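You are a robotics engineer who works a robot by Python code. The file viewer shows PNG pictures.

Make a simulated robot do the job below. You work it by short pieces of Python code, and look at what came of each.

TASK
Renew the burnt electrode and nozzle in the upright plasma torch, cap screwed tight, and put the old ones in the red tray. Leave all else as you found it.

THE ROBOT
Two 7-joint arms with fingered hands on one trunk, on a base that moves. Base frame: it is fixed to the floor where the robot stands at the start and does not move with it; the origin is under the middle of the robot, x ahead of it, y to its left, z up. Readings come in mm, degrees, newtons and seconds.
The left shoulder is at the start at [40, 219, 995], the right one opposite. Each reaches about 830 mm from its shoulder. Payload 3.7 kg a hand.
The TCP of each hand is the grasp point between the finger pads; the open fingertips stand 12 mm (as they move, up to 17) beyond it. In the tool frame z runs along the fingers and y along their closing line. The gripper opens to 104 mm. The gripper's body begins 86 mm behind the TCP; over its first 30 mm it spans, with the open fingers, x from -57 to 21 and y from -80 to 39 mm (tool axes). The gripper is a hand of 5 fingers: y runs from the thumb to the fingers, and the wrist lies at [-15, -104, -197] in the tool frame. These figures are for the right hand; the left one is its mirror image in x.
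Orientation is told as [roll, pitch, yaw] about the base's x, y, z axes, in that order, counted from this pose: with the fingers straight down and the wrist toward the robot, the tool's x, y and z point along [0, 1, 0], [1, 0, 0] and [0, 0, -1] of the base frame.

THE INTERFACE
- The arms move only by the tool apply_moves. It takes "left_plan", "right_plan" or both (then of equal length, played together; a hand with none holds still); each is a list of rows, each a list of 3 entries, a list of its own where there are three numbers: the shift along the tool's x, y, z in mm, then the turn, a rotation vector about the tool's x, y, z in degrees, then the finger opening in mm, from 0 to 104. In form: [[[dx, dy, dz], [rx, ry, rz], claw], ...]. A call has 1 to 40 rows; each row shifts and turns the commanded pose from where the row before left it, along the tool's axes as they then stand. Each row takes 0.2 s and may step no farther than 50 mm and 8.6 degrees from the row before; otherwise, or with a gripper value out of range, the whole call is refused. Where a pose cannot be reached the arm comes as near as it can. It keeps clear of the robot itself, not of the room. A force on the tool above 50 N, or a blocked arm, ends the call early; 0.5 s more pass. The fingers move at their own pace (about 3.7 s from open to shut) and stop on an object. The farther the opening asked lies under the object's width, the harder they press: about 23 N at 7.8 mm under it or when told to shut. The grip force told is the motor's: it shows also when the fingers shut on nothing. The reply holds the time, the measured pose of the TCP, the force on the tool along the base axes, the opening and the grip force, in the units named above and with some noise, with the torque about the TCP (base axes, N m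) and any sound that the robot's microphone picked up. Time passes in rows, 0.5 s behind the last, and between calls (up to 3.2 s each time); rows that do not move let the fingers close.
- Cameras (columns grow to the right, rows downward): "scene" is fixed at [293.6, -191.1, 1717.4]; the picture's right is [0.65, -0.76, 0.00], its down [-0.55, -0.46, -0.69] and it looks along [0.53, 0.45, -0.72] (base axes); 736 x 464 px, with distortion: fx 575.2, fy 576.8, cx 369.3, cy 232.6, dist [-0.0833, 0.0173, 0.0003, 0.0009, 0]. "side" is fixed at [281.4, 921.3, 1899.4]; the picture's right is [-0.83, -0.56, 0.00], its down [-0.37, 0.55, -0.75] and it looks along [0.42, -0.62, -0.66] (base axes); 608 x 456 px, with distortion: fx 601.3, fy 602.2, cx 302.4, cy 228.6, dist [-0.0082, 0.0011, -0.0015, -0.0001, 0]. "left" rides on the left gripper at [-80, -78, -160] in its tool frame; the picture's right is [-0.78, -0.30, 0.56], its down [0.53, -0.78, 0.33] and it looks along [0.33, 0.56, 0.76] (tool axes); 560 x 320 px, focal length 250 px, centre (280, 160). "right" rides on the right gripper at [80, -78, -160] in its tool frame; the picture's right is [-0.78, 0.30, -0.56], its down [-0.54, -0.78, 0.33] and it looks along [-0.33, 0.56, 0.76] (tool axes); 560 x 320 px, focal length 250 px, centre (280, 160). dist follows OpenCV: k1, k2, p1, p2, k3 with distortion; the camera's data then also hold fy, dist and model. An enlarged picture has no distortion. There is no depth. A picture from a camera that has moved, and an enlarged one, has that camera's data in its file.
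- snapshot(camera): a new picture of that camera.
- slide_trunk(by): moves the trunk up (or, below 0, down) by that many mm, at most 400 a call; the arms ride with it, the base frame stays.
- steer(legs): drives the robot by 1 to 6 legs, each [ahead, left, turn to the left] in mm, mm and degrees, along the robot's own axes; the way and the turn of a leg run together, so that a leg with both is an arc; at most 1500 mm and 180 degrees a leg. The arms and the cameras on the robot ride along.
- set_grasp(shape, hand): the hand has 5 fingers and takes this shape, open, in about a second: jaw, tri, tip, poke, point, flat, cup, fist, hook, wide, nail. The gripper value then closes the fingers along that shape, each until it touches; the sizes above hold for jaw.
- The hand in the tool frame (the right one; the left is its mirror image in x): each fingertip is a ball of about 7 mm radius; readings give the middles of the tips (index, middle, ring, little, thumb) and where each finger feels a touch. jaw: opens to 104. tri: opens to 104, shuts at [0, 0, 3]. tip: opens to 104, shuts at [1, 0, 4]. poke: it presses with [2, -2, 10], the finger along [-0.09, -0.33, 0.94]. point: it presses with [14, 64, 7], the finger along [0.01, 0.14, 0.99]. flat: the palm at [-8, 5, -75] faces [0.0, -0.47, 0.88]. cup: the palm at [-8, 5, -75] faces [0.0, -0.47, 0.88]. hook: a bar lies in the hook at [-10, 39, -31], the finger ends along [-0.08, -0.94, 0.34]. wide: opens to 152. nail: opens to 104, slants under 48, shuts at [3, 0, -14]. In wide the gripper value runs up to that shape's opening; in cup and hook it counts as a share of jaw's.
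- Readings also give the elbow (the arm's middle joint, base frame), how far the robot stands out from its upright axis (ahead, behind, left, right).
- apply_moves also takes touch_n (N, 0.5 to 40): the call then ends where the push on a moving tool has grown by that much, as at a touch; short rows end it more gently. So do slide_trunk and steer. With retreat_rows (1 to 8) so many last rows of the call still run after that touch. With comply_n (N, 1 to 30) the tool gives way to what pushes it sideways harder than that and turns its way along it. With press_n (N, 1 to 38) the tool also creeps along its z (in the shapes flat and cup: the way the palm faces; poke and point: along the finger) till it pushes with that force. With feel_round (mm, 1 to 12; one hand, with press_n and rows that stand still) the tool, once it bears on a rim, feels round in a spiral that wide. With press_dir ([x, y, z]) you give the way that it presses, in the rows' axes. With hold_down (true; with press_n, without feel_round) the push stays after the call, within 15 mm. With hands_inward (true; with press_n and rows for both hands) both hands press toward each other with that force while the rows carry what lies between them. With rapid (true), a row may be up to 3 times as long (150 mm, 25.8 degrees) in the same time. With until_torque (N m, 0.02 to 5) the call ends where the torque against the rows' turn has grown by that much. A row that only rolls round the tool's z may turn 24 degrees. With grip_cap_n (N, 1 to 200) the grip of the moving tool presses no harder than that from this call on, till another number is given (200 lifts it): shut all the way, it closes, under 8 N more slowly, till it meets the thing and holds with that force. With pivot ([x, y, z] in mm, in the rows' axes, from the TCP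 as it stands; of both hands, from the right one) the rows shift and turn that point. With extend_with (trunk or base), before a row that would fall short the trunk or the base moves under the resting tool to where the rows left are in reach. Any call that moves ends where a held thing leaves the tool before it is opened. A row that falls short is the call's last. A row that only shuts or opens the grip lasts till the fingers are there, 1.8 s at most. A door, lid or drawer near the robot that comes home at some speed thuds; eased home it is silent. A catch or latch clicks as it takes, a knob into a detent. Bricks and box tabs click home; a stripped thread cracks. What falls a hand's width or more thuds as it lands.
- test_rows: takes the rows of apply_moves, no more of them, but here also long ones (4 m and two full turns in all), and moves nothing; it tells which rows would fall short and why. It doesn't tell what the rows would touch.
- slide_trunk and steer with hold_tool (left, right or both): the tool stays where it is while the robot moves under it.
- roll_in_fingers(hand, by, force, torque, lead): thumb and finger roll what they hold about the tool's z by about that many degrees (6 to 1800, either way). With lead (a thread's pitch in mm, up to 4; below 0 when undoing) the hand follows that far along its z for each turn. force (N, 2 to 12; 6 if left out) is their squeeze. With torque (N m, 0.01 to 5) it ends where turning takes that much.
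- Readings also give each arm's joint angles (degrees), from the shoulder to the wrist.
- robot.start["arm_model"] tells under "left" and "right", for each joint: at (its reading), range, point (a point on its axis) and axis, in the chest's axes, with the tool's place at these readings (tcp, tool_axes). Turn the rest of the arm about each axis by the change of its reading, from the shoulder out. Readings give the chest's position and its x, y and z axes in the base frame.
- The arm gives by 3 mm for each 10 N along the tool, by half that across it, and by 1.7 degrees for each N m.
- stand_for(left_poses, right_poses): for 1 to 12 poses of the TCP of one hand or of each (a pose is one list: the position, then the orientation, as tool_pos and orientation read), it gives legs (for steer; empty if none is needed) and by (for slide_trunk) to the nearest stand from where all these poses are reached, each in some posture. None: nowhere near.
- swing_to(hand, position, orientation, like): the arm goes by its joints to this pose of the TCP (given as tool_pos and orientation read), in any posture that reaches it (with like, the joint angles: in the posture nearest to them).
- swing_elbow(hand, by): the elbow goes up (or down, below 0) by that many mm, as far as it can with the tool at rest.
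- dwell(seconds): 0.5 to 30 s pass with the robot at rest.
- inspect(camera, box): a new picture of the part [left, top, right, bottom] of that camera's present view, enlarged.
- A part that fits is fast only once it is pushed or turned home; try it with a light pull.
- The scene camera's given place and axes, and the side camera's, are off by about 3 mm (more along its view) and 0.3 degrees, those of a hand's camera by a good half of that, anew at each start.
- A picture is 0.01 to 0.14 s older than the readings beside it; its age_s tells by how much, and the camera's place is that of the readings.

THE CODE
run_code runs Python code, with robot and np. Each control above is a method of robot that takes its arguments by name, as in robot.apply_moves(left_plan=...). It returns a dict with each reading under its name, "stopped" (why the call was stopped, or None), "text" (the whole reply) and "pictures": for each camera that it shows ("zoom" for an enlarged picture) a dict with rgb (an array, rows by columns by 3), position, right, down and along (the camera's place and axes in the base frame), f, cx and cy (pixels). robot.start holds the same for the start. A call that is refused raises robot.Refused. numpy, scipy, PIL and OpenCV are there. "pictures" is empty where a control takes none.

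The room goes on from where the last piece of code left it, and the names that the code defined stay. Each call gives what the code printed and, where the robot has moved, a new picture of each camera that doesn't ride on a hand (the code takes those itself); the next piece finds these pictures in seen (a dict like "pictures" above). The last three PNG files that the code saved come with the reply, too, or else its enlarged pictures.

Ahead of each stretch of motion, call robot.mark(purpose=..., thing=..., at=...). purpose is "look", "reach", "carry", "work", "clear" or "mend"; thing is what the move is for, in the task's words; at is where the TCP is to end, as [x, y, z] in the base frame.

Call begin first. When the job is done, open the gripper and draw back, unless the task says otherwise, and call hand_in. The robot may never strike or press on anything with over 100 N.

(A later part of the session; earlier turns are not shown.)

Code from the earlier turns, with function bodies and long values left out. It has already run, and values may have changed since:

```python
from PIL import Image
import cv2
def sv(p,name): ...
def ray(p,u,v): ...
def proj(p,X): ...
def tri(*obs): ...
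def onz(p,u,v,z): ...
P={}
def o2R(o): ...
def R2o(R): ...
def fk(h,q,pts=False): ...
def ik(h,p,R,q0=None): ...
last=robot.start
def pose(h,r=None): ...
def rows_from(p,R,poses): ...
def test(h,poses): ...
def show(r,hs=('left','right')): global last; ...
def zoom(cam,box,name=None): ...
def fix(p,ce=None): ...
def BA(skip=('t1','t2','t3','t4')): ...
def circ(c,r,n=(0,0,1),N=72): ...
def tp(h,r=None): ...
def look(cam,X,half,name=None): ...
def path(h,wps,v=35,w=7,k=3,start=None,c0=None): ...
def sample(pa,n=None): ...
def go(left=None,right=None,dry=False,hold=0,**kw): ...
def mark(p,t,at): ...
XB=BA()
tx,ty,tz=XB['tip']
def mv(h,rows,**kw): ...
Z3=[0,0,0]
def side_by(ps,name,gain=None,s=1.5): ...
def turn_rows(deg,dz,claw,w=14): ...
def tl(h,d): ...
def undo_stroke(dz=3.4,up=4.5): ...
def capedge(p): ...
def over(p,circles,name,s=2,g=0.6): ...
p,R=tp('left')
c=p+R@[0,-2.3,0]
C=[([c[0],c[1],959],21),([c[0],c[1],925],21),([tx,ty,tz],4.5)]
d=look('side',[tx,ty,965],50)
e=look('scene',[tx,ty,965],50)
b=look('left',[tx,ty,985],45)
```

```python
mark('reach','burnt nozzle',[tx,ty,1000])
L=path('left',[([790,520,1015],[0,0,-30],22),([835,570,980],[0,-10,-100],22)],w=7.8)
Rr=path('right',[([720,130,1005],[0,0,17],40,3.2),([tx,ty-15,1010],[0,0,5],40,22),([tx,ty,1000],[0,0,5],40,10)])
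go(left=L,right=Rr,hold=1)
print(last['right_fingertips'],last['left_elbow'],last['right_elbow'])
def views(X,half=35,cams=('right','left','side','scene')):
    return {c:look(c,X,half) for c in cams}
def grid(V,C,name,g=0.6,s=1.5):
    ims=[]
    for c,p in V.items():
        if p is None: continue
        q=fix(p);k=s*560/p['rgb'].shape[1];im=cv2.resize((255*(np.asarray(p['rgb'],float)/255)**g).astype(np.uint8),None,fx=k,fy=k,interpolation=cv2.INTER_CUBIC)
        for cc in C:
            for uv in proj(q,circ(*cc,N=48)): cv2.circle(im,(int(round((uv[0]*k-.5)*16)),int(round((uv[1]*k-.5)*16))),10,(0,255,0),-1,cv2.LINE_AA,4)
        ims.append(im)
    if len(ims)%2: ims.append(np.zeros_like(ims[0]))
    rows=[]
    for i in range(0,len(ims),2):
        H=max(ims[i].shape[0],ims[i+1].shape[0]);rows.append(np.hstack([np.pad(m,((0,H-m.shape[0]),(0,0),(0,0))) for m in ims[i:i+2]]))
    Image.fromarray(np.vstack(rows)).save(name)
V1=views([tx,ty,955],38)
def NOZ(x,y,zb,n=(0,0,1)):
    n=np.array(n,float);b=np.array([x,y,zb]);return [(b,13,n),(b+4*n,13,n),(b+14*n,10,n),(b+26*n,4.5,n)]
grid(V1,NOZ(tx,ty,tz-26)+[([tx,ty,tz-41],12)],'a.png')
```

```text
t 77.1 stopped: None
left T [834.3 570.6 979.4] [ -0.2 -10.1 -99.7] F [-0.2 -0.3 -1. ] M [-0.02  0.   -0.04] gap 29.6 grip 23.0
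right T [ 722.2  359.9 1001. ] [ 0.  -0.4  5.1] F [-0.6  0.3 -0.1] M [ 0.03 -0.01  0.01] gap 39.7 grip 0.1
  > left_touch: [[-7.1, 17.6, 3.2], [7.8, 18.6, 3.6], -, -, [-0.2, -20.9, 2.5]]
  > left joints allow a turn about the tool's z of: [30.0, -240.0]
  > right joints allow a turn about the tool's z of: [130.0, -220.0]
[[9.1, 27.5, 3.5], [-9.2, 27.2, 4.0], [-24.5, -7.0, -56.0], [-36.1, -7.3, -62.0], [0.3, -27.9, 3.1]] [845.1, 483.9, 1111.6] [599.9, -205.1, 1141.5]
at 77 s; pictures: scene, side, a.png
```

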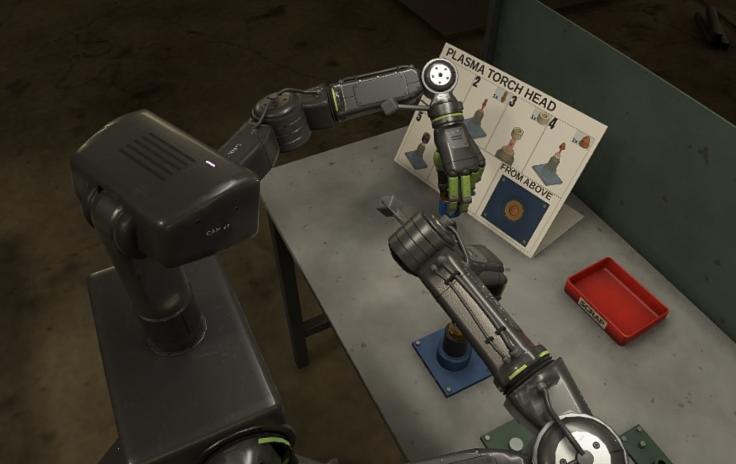

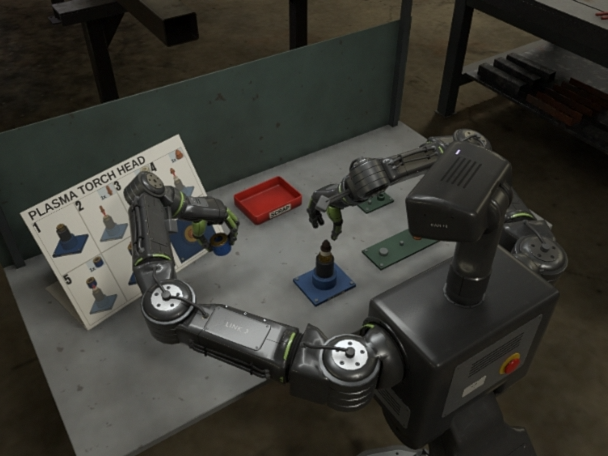

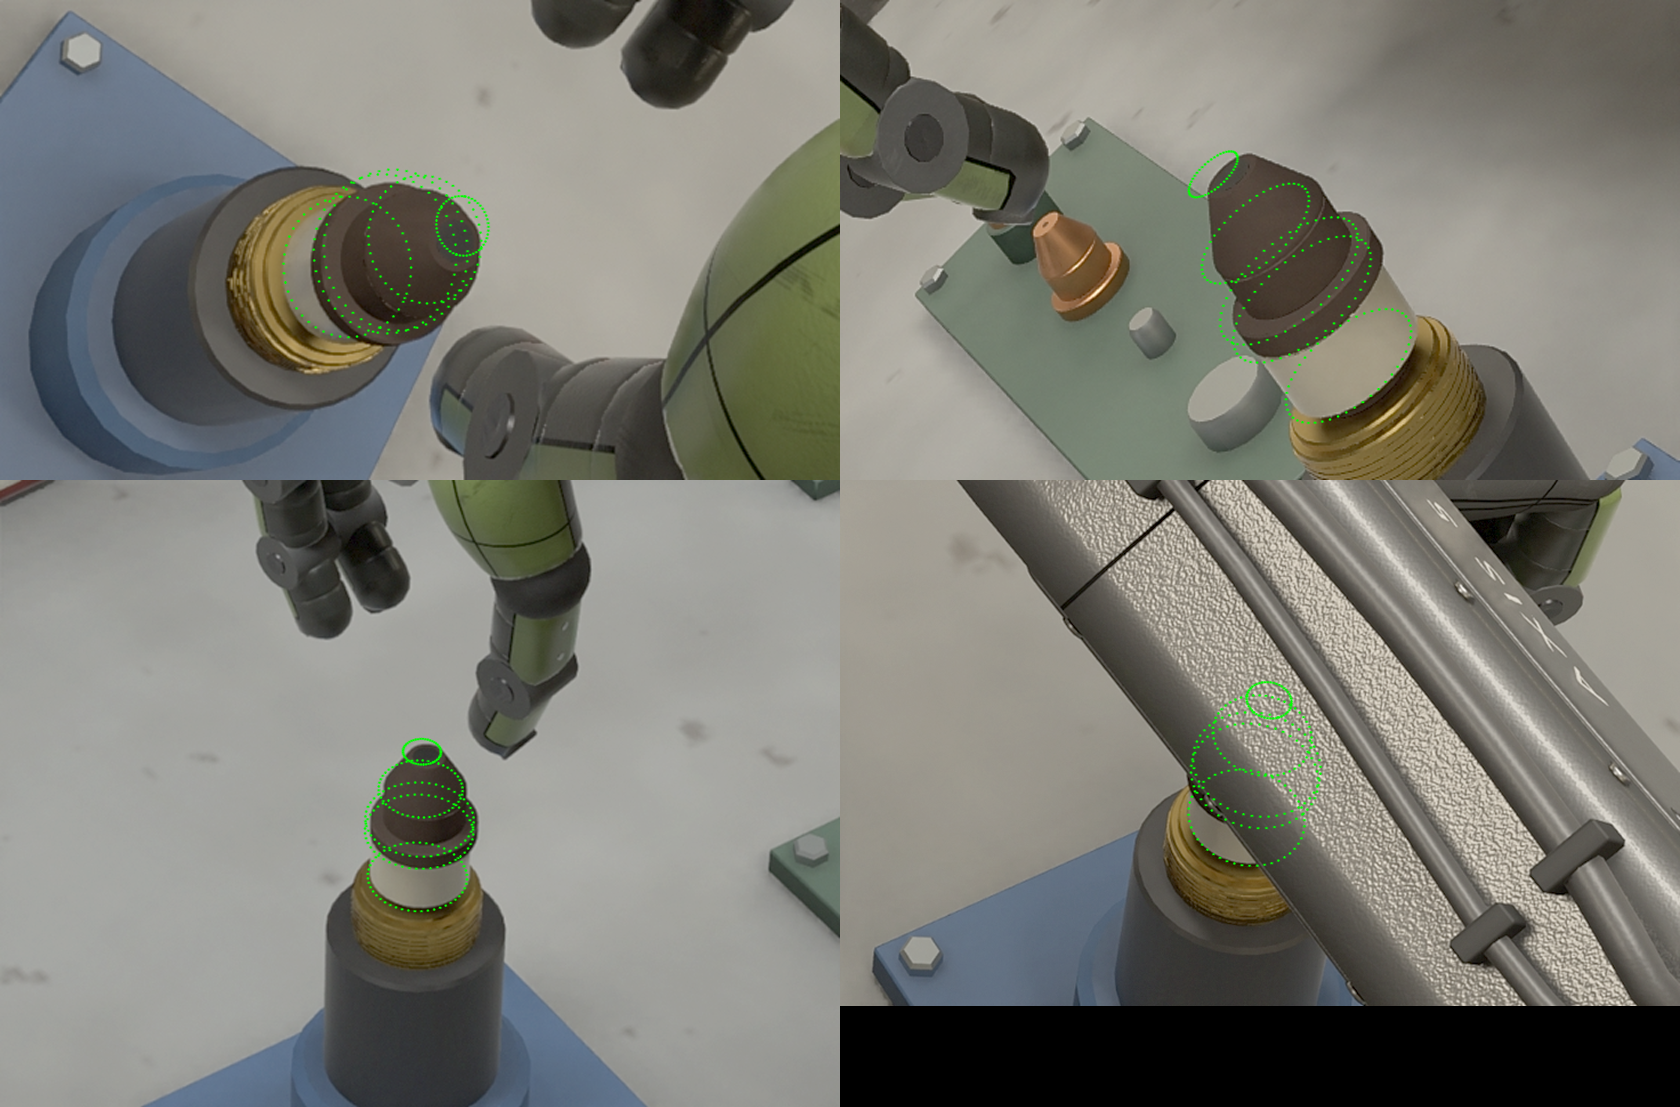

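```python
def crops(cam,keys,name):
    out={};ims=[]
    for k in keys:
        p=look(cam,XB[k],12)
        if p is None: continue
        u,v=proj(fix(p),XB[k]);im=(255*(np.asarray(p['rgb'],float)/255)**0.7).astype(np.uint8)
        M=np.array([[3,0,150-3*u+1],[0,3,150-3*v+1]]);c=cv2.warpAffine(im,M,(300,300),flags=cv2.INTER_CUBIC)
        cv2.drawMarker(c,(150,150),(255,0,0),cv2.MARKER_CROSS,9,1);cv2.putText(c,k,(5,20),0,.6,(255,255,0),1);ims.append(c);out[k]=(p,u,v,len(ims)-1)
    while len(ims)%4: ims.append(np.zeros((300,300,3),np.uint8))
    Image.fromarray(np.vstack([np.hstack(ims[i:i+4]) for i in range(0,len(ims),4)])).save(name);return out
def addobs(cr,k,x,y):
    p,u,v,i=cr[k];P[k].append((p,u+(x-150-300*(i%4))/3,v+(y-150-300*(i//4))/3))
cl=crops('left',['bA','bB','bC','bD','g1','g3','g4','bigpeg','smallpeg','noz','s1','s2'],'a.png')
cr=crops('right',['bA','bB','bC','bD','g1','g2','s1','s2'],'b.png')
```

```text
at 77 s; pictures: a.png, b.png
```

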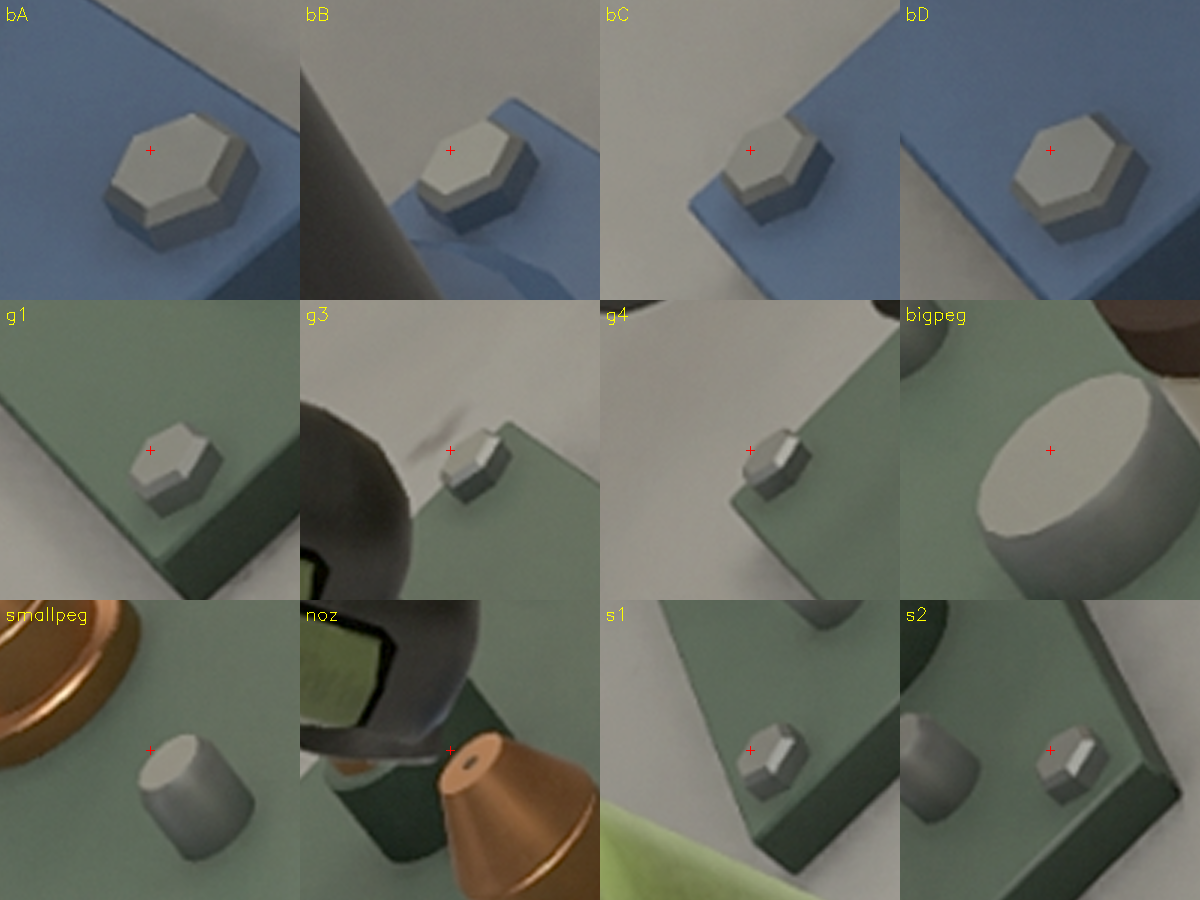

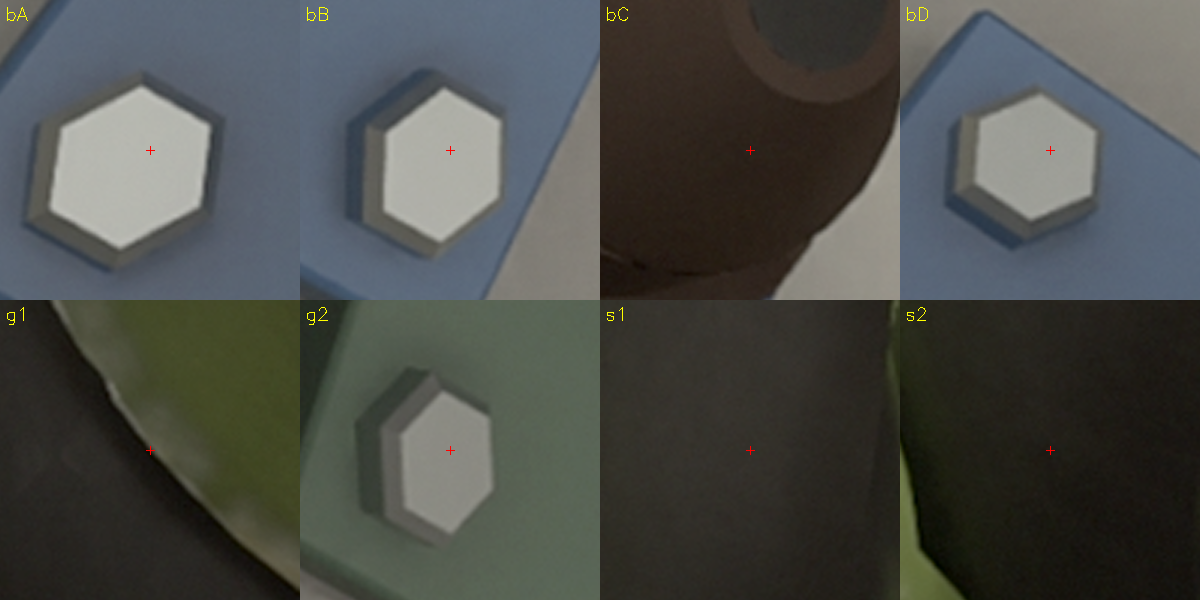

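```python
for k,x,y in [('bA',170,162),('bB',466,158),('bC',766,152),('bD',1067,161),('g1',166,454),('g3',467,455),('g4',767,455),('bigpeg',1064,455),('smallpeg',169,762),('noz',471,763),('s1',762,753),('s2',1061,756)]: addobs(cl,k,x,y)
for k,x,y in [('bA',130,167),('bB',442,165),('bD',1036,157),('g2',447,461)]: addobs(cr,k,x,y)
P['tip'].pop() if False else None
XB=BA();tx,ty=np.mean([XB[k][:2] for k in ['bA','bB','bC','bD']],0);tz=XB['tip'][2];print(tx,ty)
def gp(V,c,x,y,s=1.5):
    p=V[c];k=s*560/p['rgb'].shape[1];i=[k_ for k_ in V if V[k_] is not None].index(c);return (fix(p),(x-840*(i%2))/k,(y-480*(i//2))/k)
nt=tri(gp(V1,'right',454,235),gp(V1,'left',1229,175),gp(V1,'side',426,755));print(nt)
V1.pop('scene');grid(V1,NOZ(nt[0][0],nt[0][1],nt[0][2]-25)+[([tx,ty,912],21),([tx,ty,924],15)],'a.png')
```

```text
scene [ 1.14  1.12  5.   -0.14 -0.06  0.09]
side [ 0.21 -0.74  0.69  0.15  0.13  0.07]
left [-1.04  0.62 -0.5   0.01 -0.12 -0.09]
right [-1.01 -1.37  1.47  0.03  0.04 -0.24]
tip [722.5 359.8 968.3] [0.5 0.5 1.1] [0.9, 0.5, 0.3, 0.5, 0.2]
bA [680.5 411.4 835.3] [0.5 0.5 1.2] [0.3, 0.5, 0.5, 1.2, 0.5, 0.2, 0.5, 0.5]
bB [680.6 307.7 835.3] [0.5 0.5 1.2] [0.2, 0.0, 0.2, 0.2, 0.4, 0.2, 0.0]
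bC [764.4 308.  835.4] [0.5 0.5 1.2] [0.8, 0.4, 0.8, 0.2, 0.8]
g1 [754.5 207.2 833.4] [0.6 0.6 1.2] [0.5, 0.2, 0.5, 0.8, 0.1, 0.4, 0.5]
g3 [691.2 -26.4 833.4] [0.7 0.8 1.2] [0.4, 0.6, 0.2]
bigpeg [722.7 175.3 839.6] [0.6 0.6 1.2] [0.3, 2.0, 0.6, 0.5, 0.2, 0.4]
smallpeg [722.9 115.3 839.8] [0.6 0.6 1.2] [0.7, 0.4, 1.0, 0.4, 0.3]
noz [723.1  60.3 855. ] [0.6 0.6 1.2] [1.1, 0.7, 0.6, 0.2, 0.9]
ele [723.2   5.2 872.1] [0.7 0.7 1.3] [0.6, 0.8, 0.6]
s1 [919.5 102.6 833.4] [0.7 0.7 1.2] [0.3, 0.3, 0.8, 0.3]
s2 [885.5 102.5 833.4] [0.7 0.7 1.2] [0.5, 0.4, 0.3, 0.6]
speg [902.3  80.8 840.2] [0.9 0.8 1.5] [0.6, 0.2, 0.6]
ssock [902.8  40.9 843. ] [1.  0.8 1.5] [0.2, 0.1]
bD [764.3 411.5 835.3] [0.5 0.5 1.2] [0.6, 0.1, 0.3, 0.5, 0.2]
g2 [690.7 207.1 833.4] [0.5 0.5 1.2] [0.5, 0.6, 0.5, 0.2]
g4 [755.2 -26.8 833.4] [0.7 0.8 1.2] [0.8, 0.7, 0.2]
722.4498947954203 359.6405094309993
(array([721.2, 359.7, 967.5]), [0.14, 0.42, 0.5])
at 77 s; pictures: a.png
```

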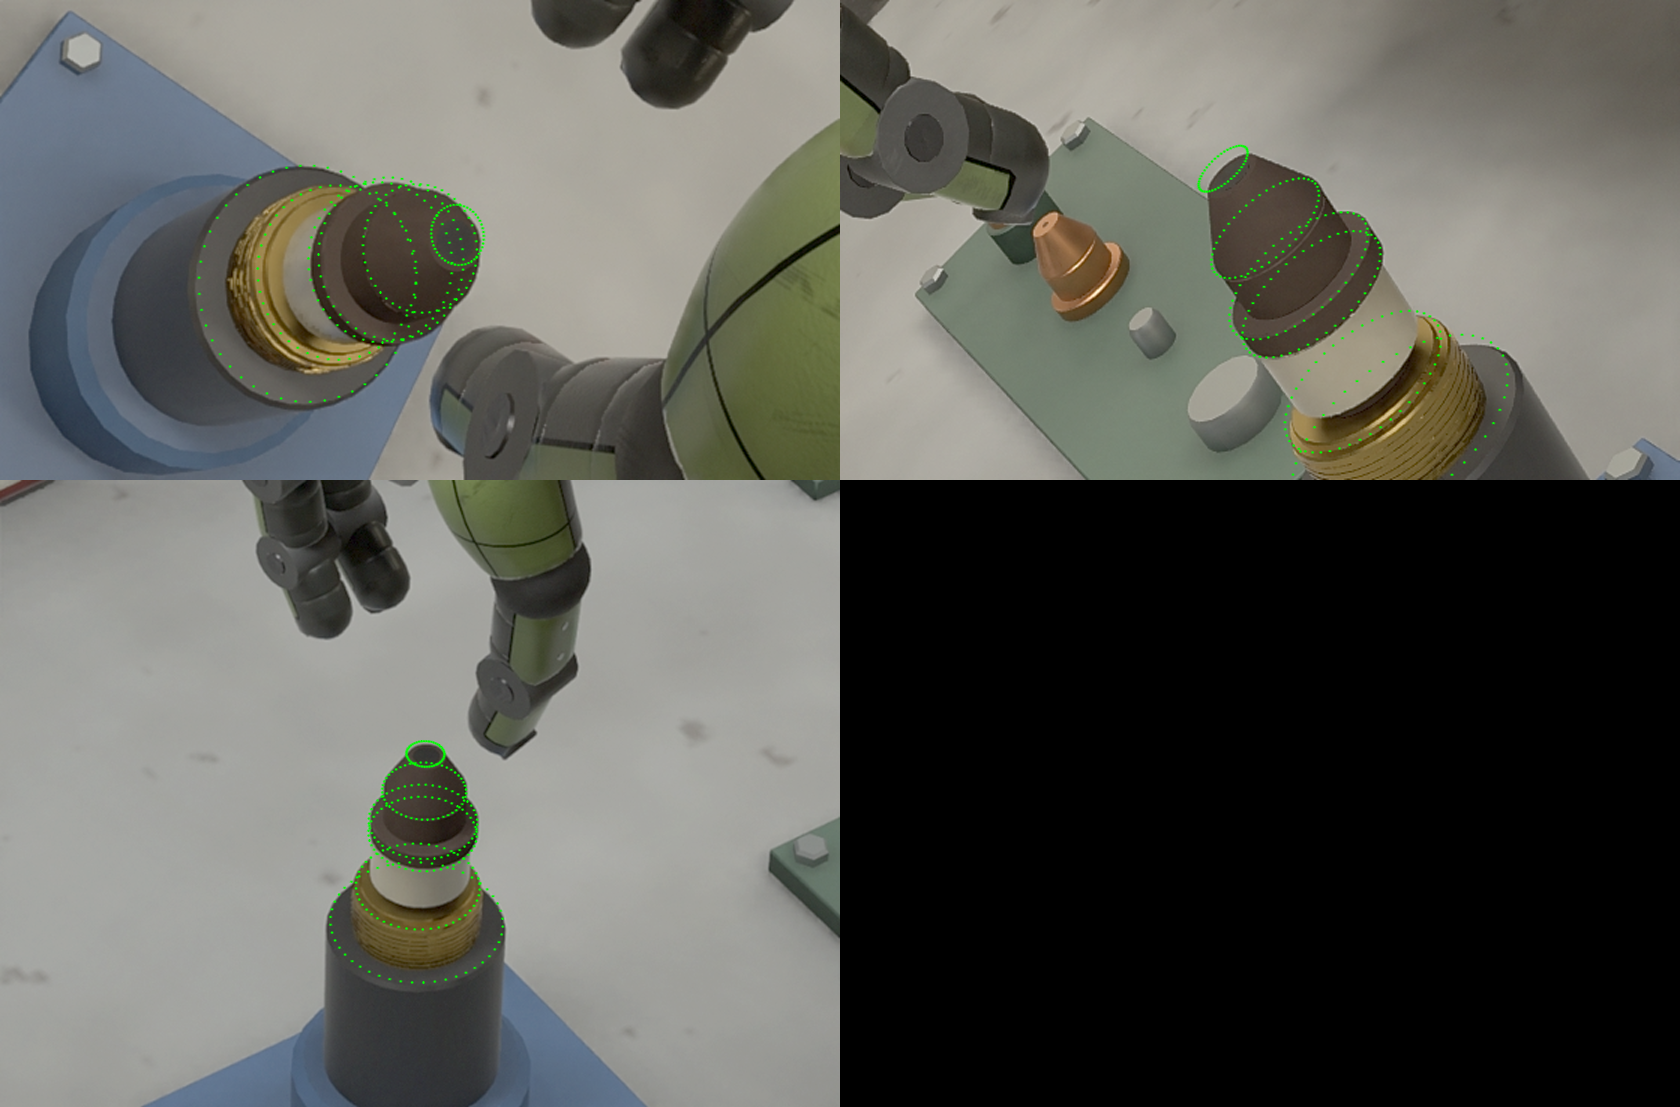

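```python
mark('reach','burnt nozzle',[720.7,359.7,957.3])
go(right=path('right',[([720.7,359.7,980],[0,0,5],32),([720.7,359.7,957.3],[0,0,5],32)],v=14,k=2),hold=1);print(last['right_fingertips'])
V=views([tx,ty,955],30,('right','left','side'));grid(V,[],'a.png')
```

```text
t 78.7 stopped: None
right T [720.8 359.3 958.1] [0.1 0.1 5. ] F [-0.1 -0.1  0.7] M [0.01 0.04 0.01] gap 31.9 grip 0.3
  > left_touch: [[-8.2, 18.2, 4.4], [8.4, 18.2, 3.3], -, -, [-0.7, -21.3, 3.9]]
  > right joints allow a turn about the tool's z of: [130.0, -230.0]
[[9.0, 23.6, 3.9], [-9.1, 23.3, 3.5], [-24.5, -7.0, -56.0], [-36.1, -8.7, -60.6], [-0.1, -24.5, 2.8]]
at 79 s; pictures: scene, side, a.png
```

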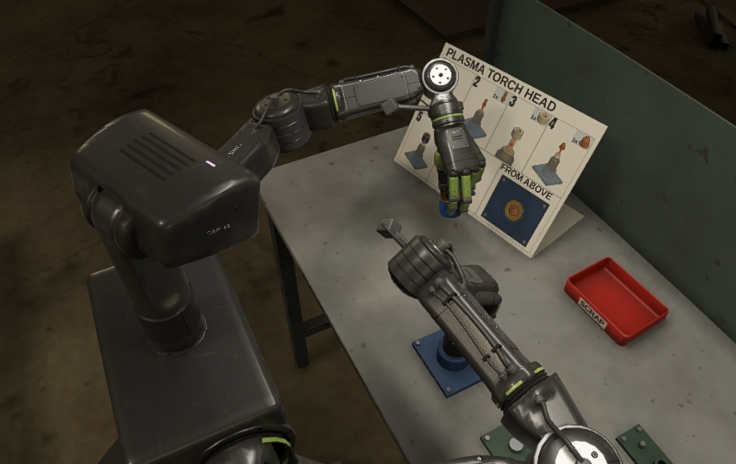

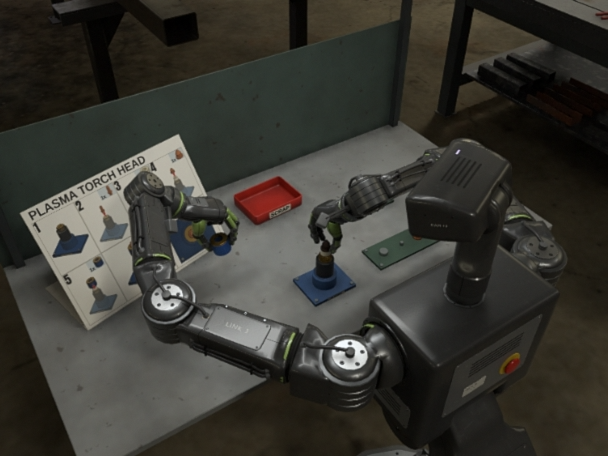

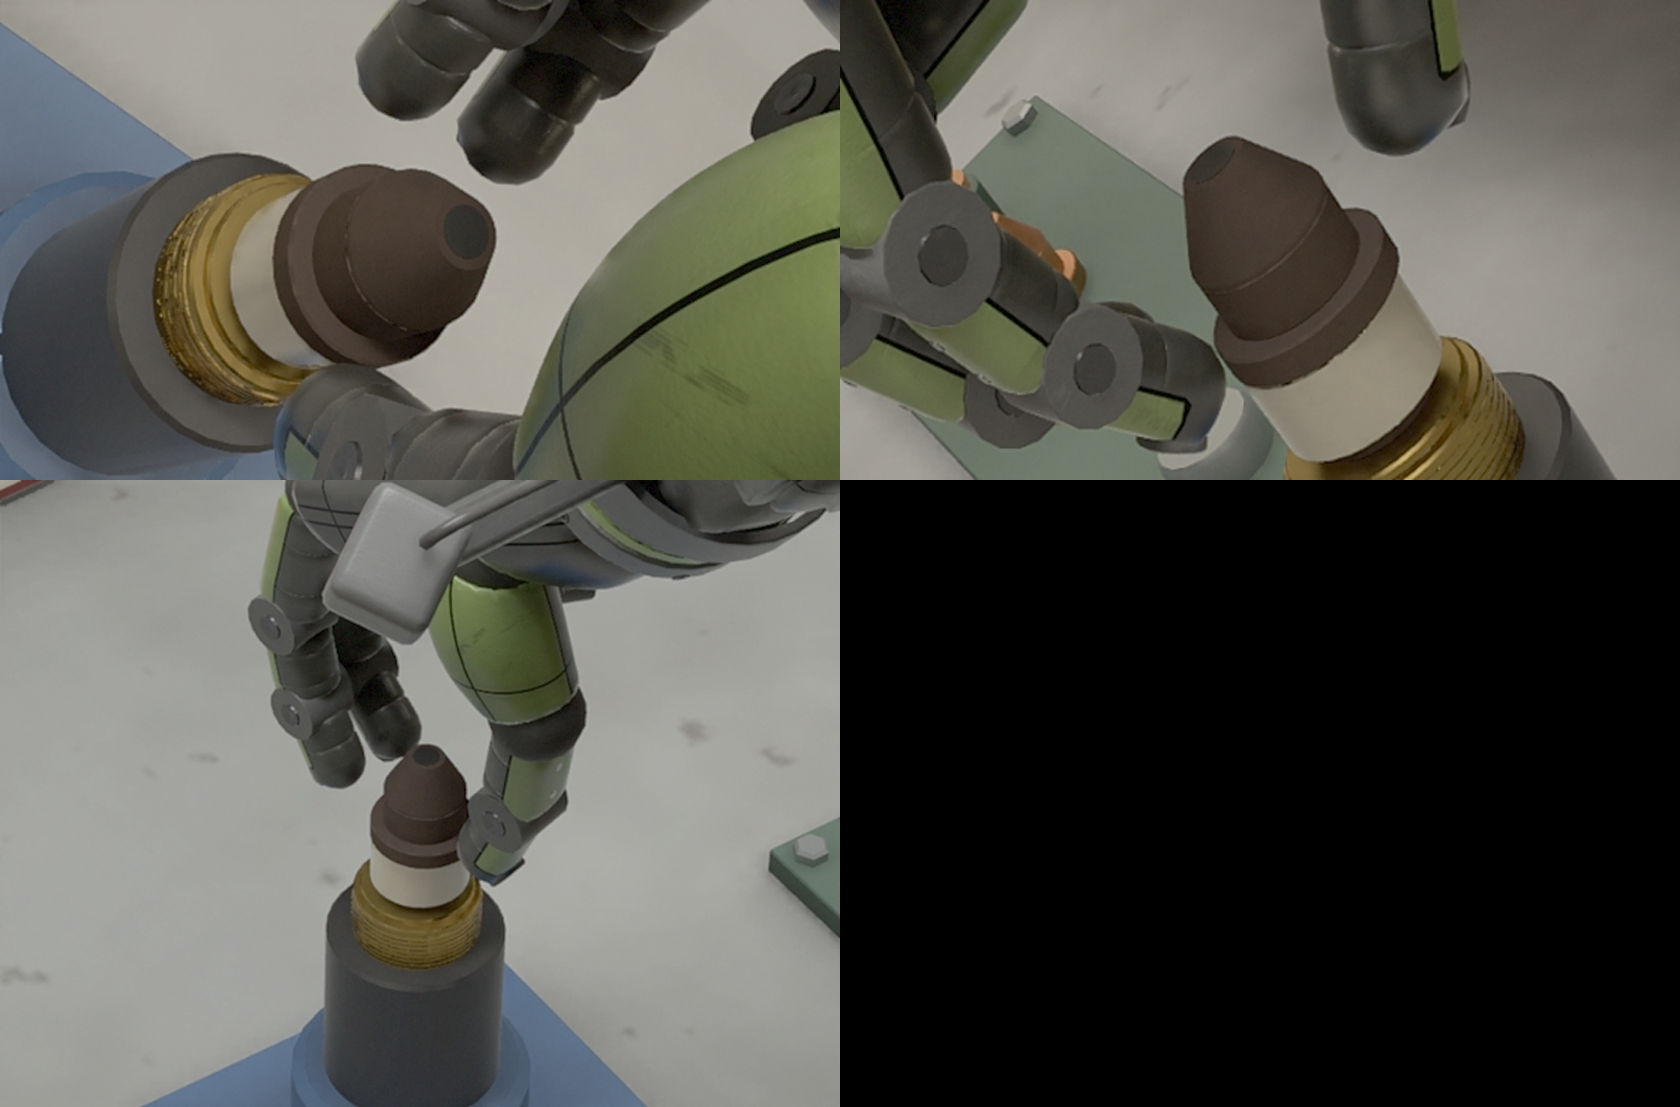

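```python
def grid(V,C,name,g=0.6,s=1.5,balls=()):
    ims=[]
    for c,p in V.items():
        if p is None: continue
        q=fix(p);k=s*560/p['rgb'].shape[1];im=cv2.resize((255*(np.asarray(p['rgb'],float)/255)**g).astype(np.uint8),None,fx=k,fy=k,interpolation=cv2.INTER_CUBIC)
        for col,CC in (((0,255,0),C),((255,60,255),[(b,7,b-q['position']) for b in balls])):
          for cc in CC:
            for uv in proj(q,circ(*cc,N=48)): cv2.circle(im,(int(round((uv[0]*k-.5)*16)),int(round((uv[1]*k-.5)*16))),10,col,-1,cv2.LINE_AA,4)
        ims.append(im)
    if len(ims)%2: ims.append(np.zeros_like(ims[0]))
    rows=[]
    for i in range(0,len(ims),2):
        H=max(ims[i].shape[0],ims[i+1].shape[0]);rows.append(np.hstack([np.pad(m,((0,H-m.shape[0]),(0,0),(0,0))) for m in ims[i:i+2]]))
    Image.fromarray(np.vstack(rows)).save(name)
def balls(h='right'):
    p,R=tp(h);return [p+R@np.array(last[h+'_fingertips'][i]) for i in (0,1,4)]
def NOZ(x,y,zb,n=(0,0,1)):
    n=np.array(n,float);b=np.array([x,y,zb]);return [(b,13,n),(b+4*n,13,n),(b+13*n,10,n),(b+24.7*n,4.5,n)]
print(np.round(balls(),1));grid(V,NOZ(721.2,359.7,942.5),'a.png',balls=balls())
```

```text
[[743.5 370.3 954.2]
 [744.8 352.3 954.5]
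 [696.4 357.1 955.3]]
at 79 s; pictures: a.png
```

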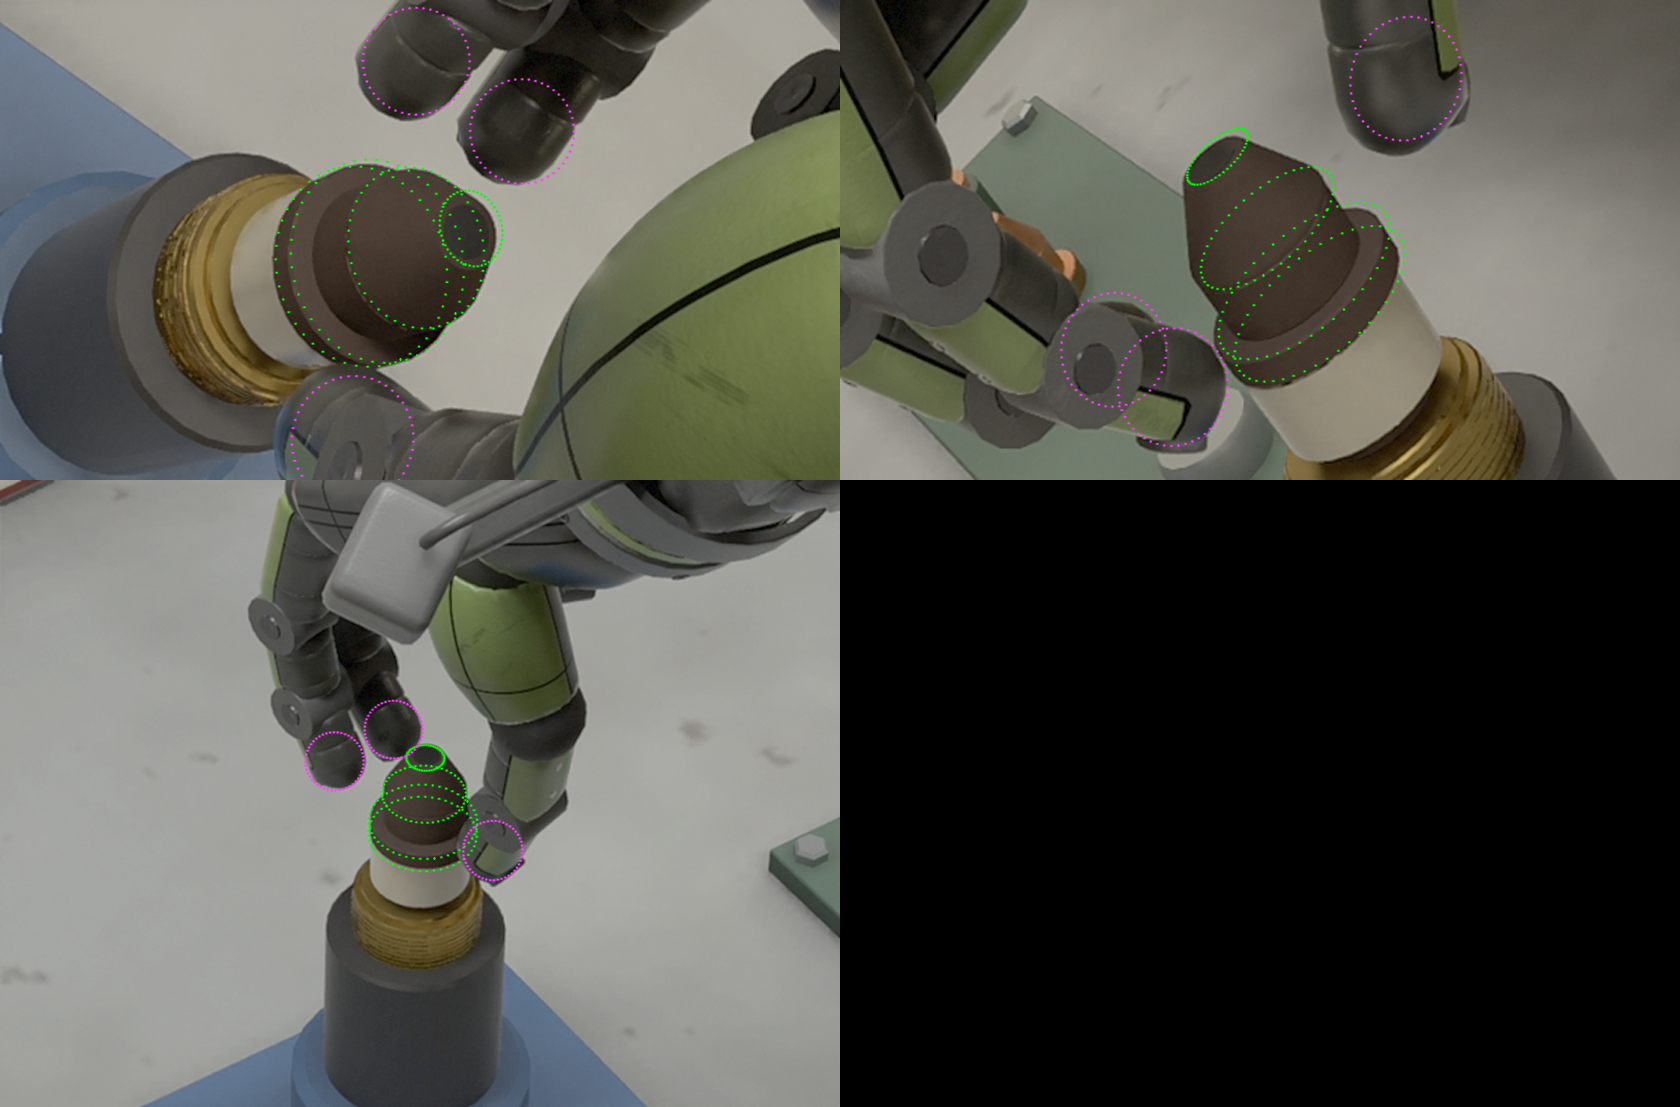

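```python
mark('reach','burnt nozzle',[720.9,359.6,956.4])
r=mv('right',[[tl('right',[0.2,0.3,-1.7]),Z3,28],[Z3,Z3,0],[Z3,Z3,0]],grip_cap_n=10)
V=views([tx,ty,955],30,('right','left','side'));grid(V,NOZ(721.2,359.7,942.5),'a.png');print(np.round(balls(),1))
```

```text
t 80.8 stopped: None
right T [720.2 360.7 957.5] [0.2 0.1 5. ] F [1.9 0.9 0.4] M [ 0.03 -0.02 -0.03] gap 13.5 grip 8.5
  > left_mean force: [0.44, -0.21, -0.92]
  > left_touch: [[-7.1, 18.1, 4.3], [7.9, 18.3, 4.1], -, -, [0.7, -20.5, 3.7]]
  > right_mean force: [0.76, -0.41, 1.05]
  > right_touch: [[4.4, 8.3, 2.8], [-6.8, 11.6, 10.0], -, -, [-0.6, -9.3, 2.3]]
  > right joints allow a turn about the tool's z of: [130.0, -230.0]
  tips [[8.9, 12.2, 4.1], [-9.3, 15.1, 4.9], [-25.6, -7.2, -62.0], [-36.0, -6.4, -66.6], [0.0, -15.3, 2.3]]
[[731.6 370.6 953.4]
 [736.1 352.8 952.5]
 [705.  359.4 955.2]]
at 81 s; pictures: scene, side, a.png
```

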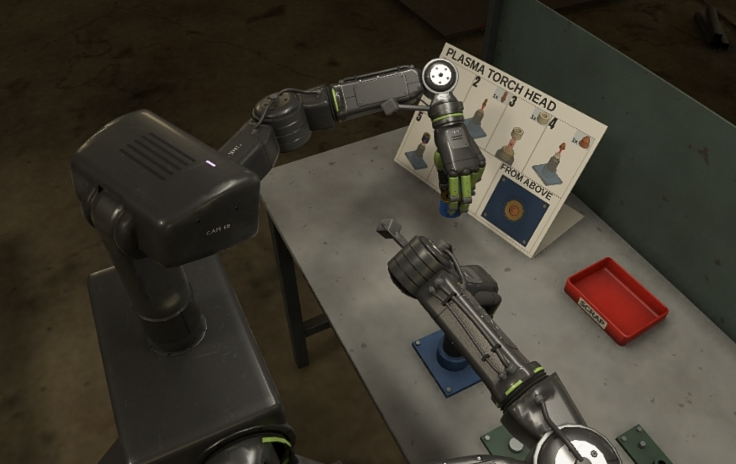

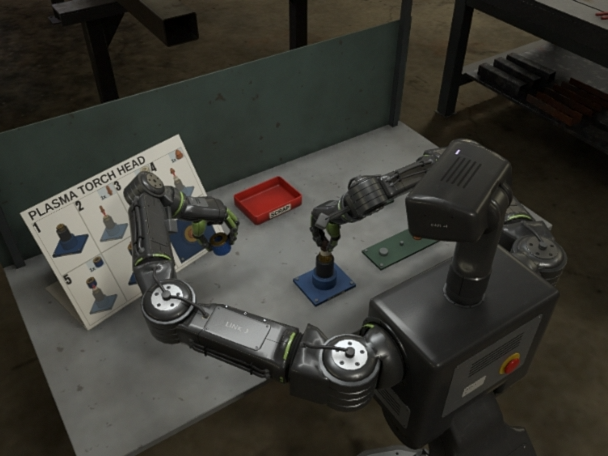

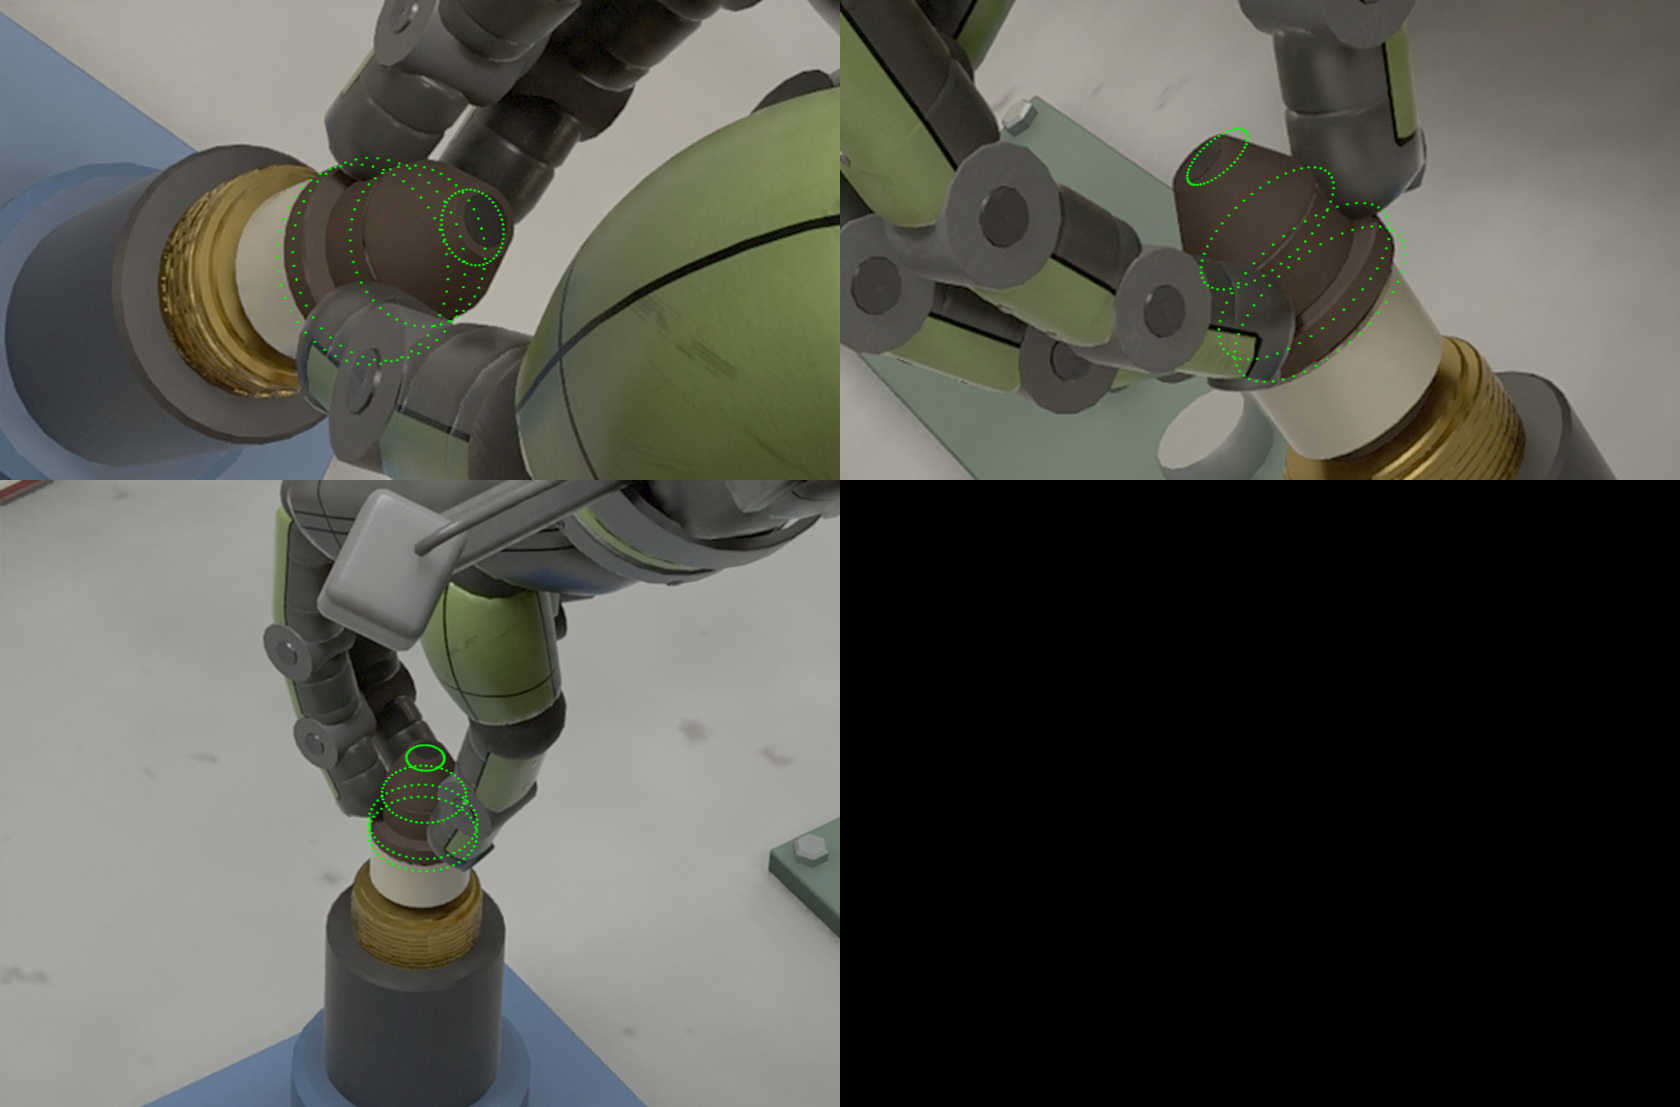

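```python
mark('carry','burnt nozzle',[720.5,360.5,987])
r=mv('right',[[[0,0,-d],Z3,0] for d in (2,3,4,5,6,6,4)])
V=views([tx,ty,965],38,('right','left','side'));grid(V,[],'a.png');V2=V
```

```text
t 82.5 stopped: None
right T [722.9 359.1 984.8] [0.2 0.1 5. ] F [-0.4  0.8 -0.7] M [-0.03 -0.    0.03] gap 13.4 grip 9.5
  > left_touch: [[-7.2, 17.9, 3.7], [8.7, 19.2, 4.1], -, -, [0.8, -21.2, 2.5]]
  > right_touch: [[5.0, 8.6, 3.7], [-5.3, 11.0, 9.1], -, -, [-1.2, -10.1, 3.7]]
  > right joints allow a turn about the tool's z of: [130.0, -220.0]
  tips [[8.2, 10.4, 3.4], [-9.2, 14.0, 4.8], [-25.2, -5.1, -66.5], [-36.8, -5.9, -70.9], [0.0, -15.3, 2.3]]
at 83 s; pictures: scene, side, a.png
```

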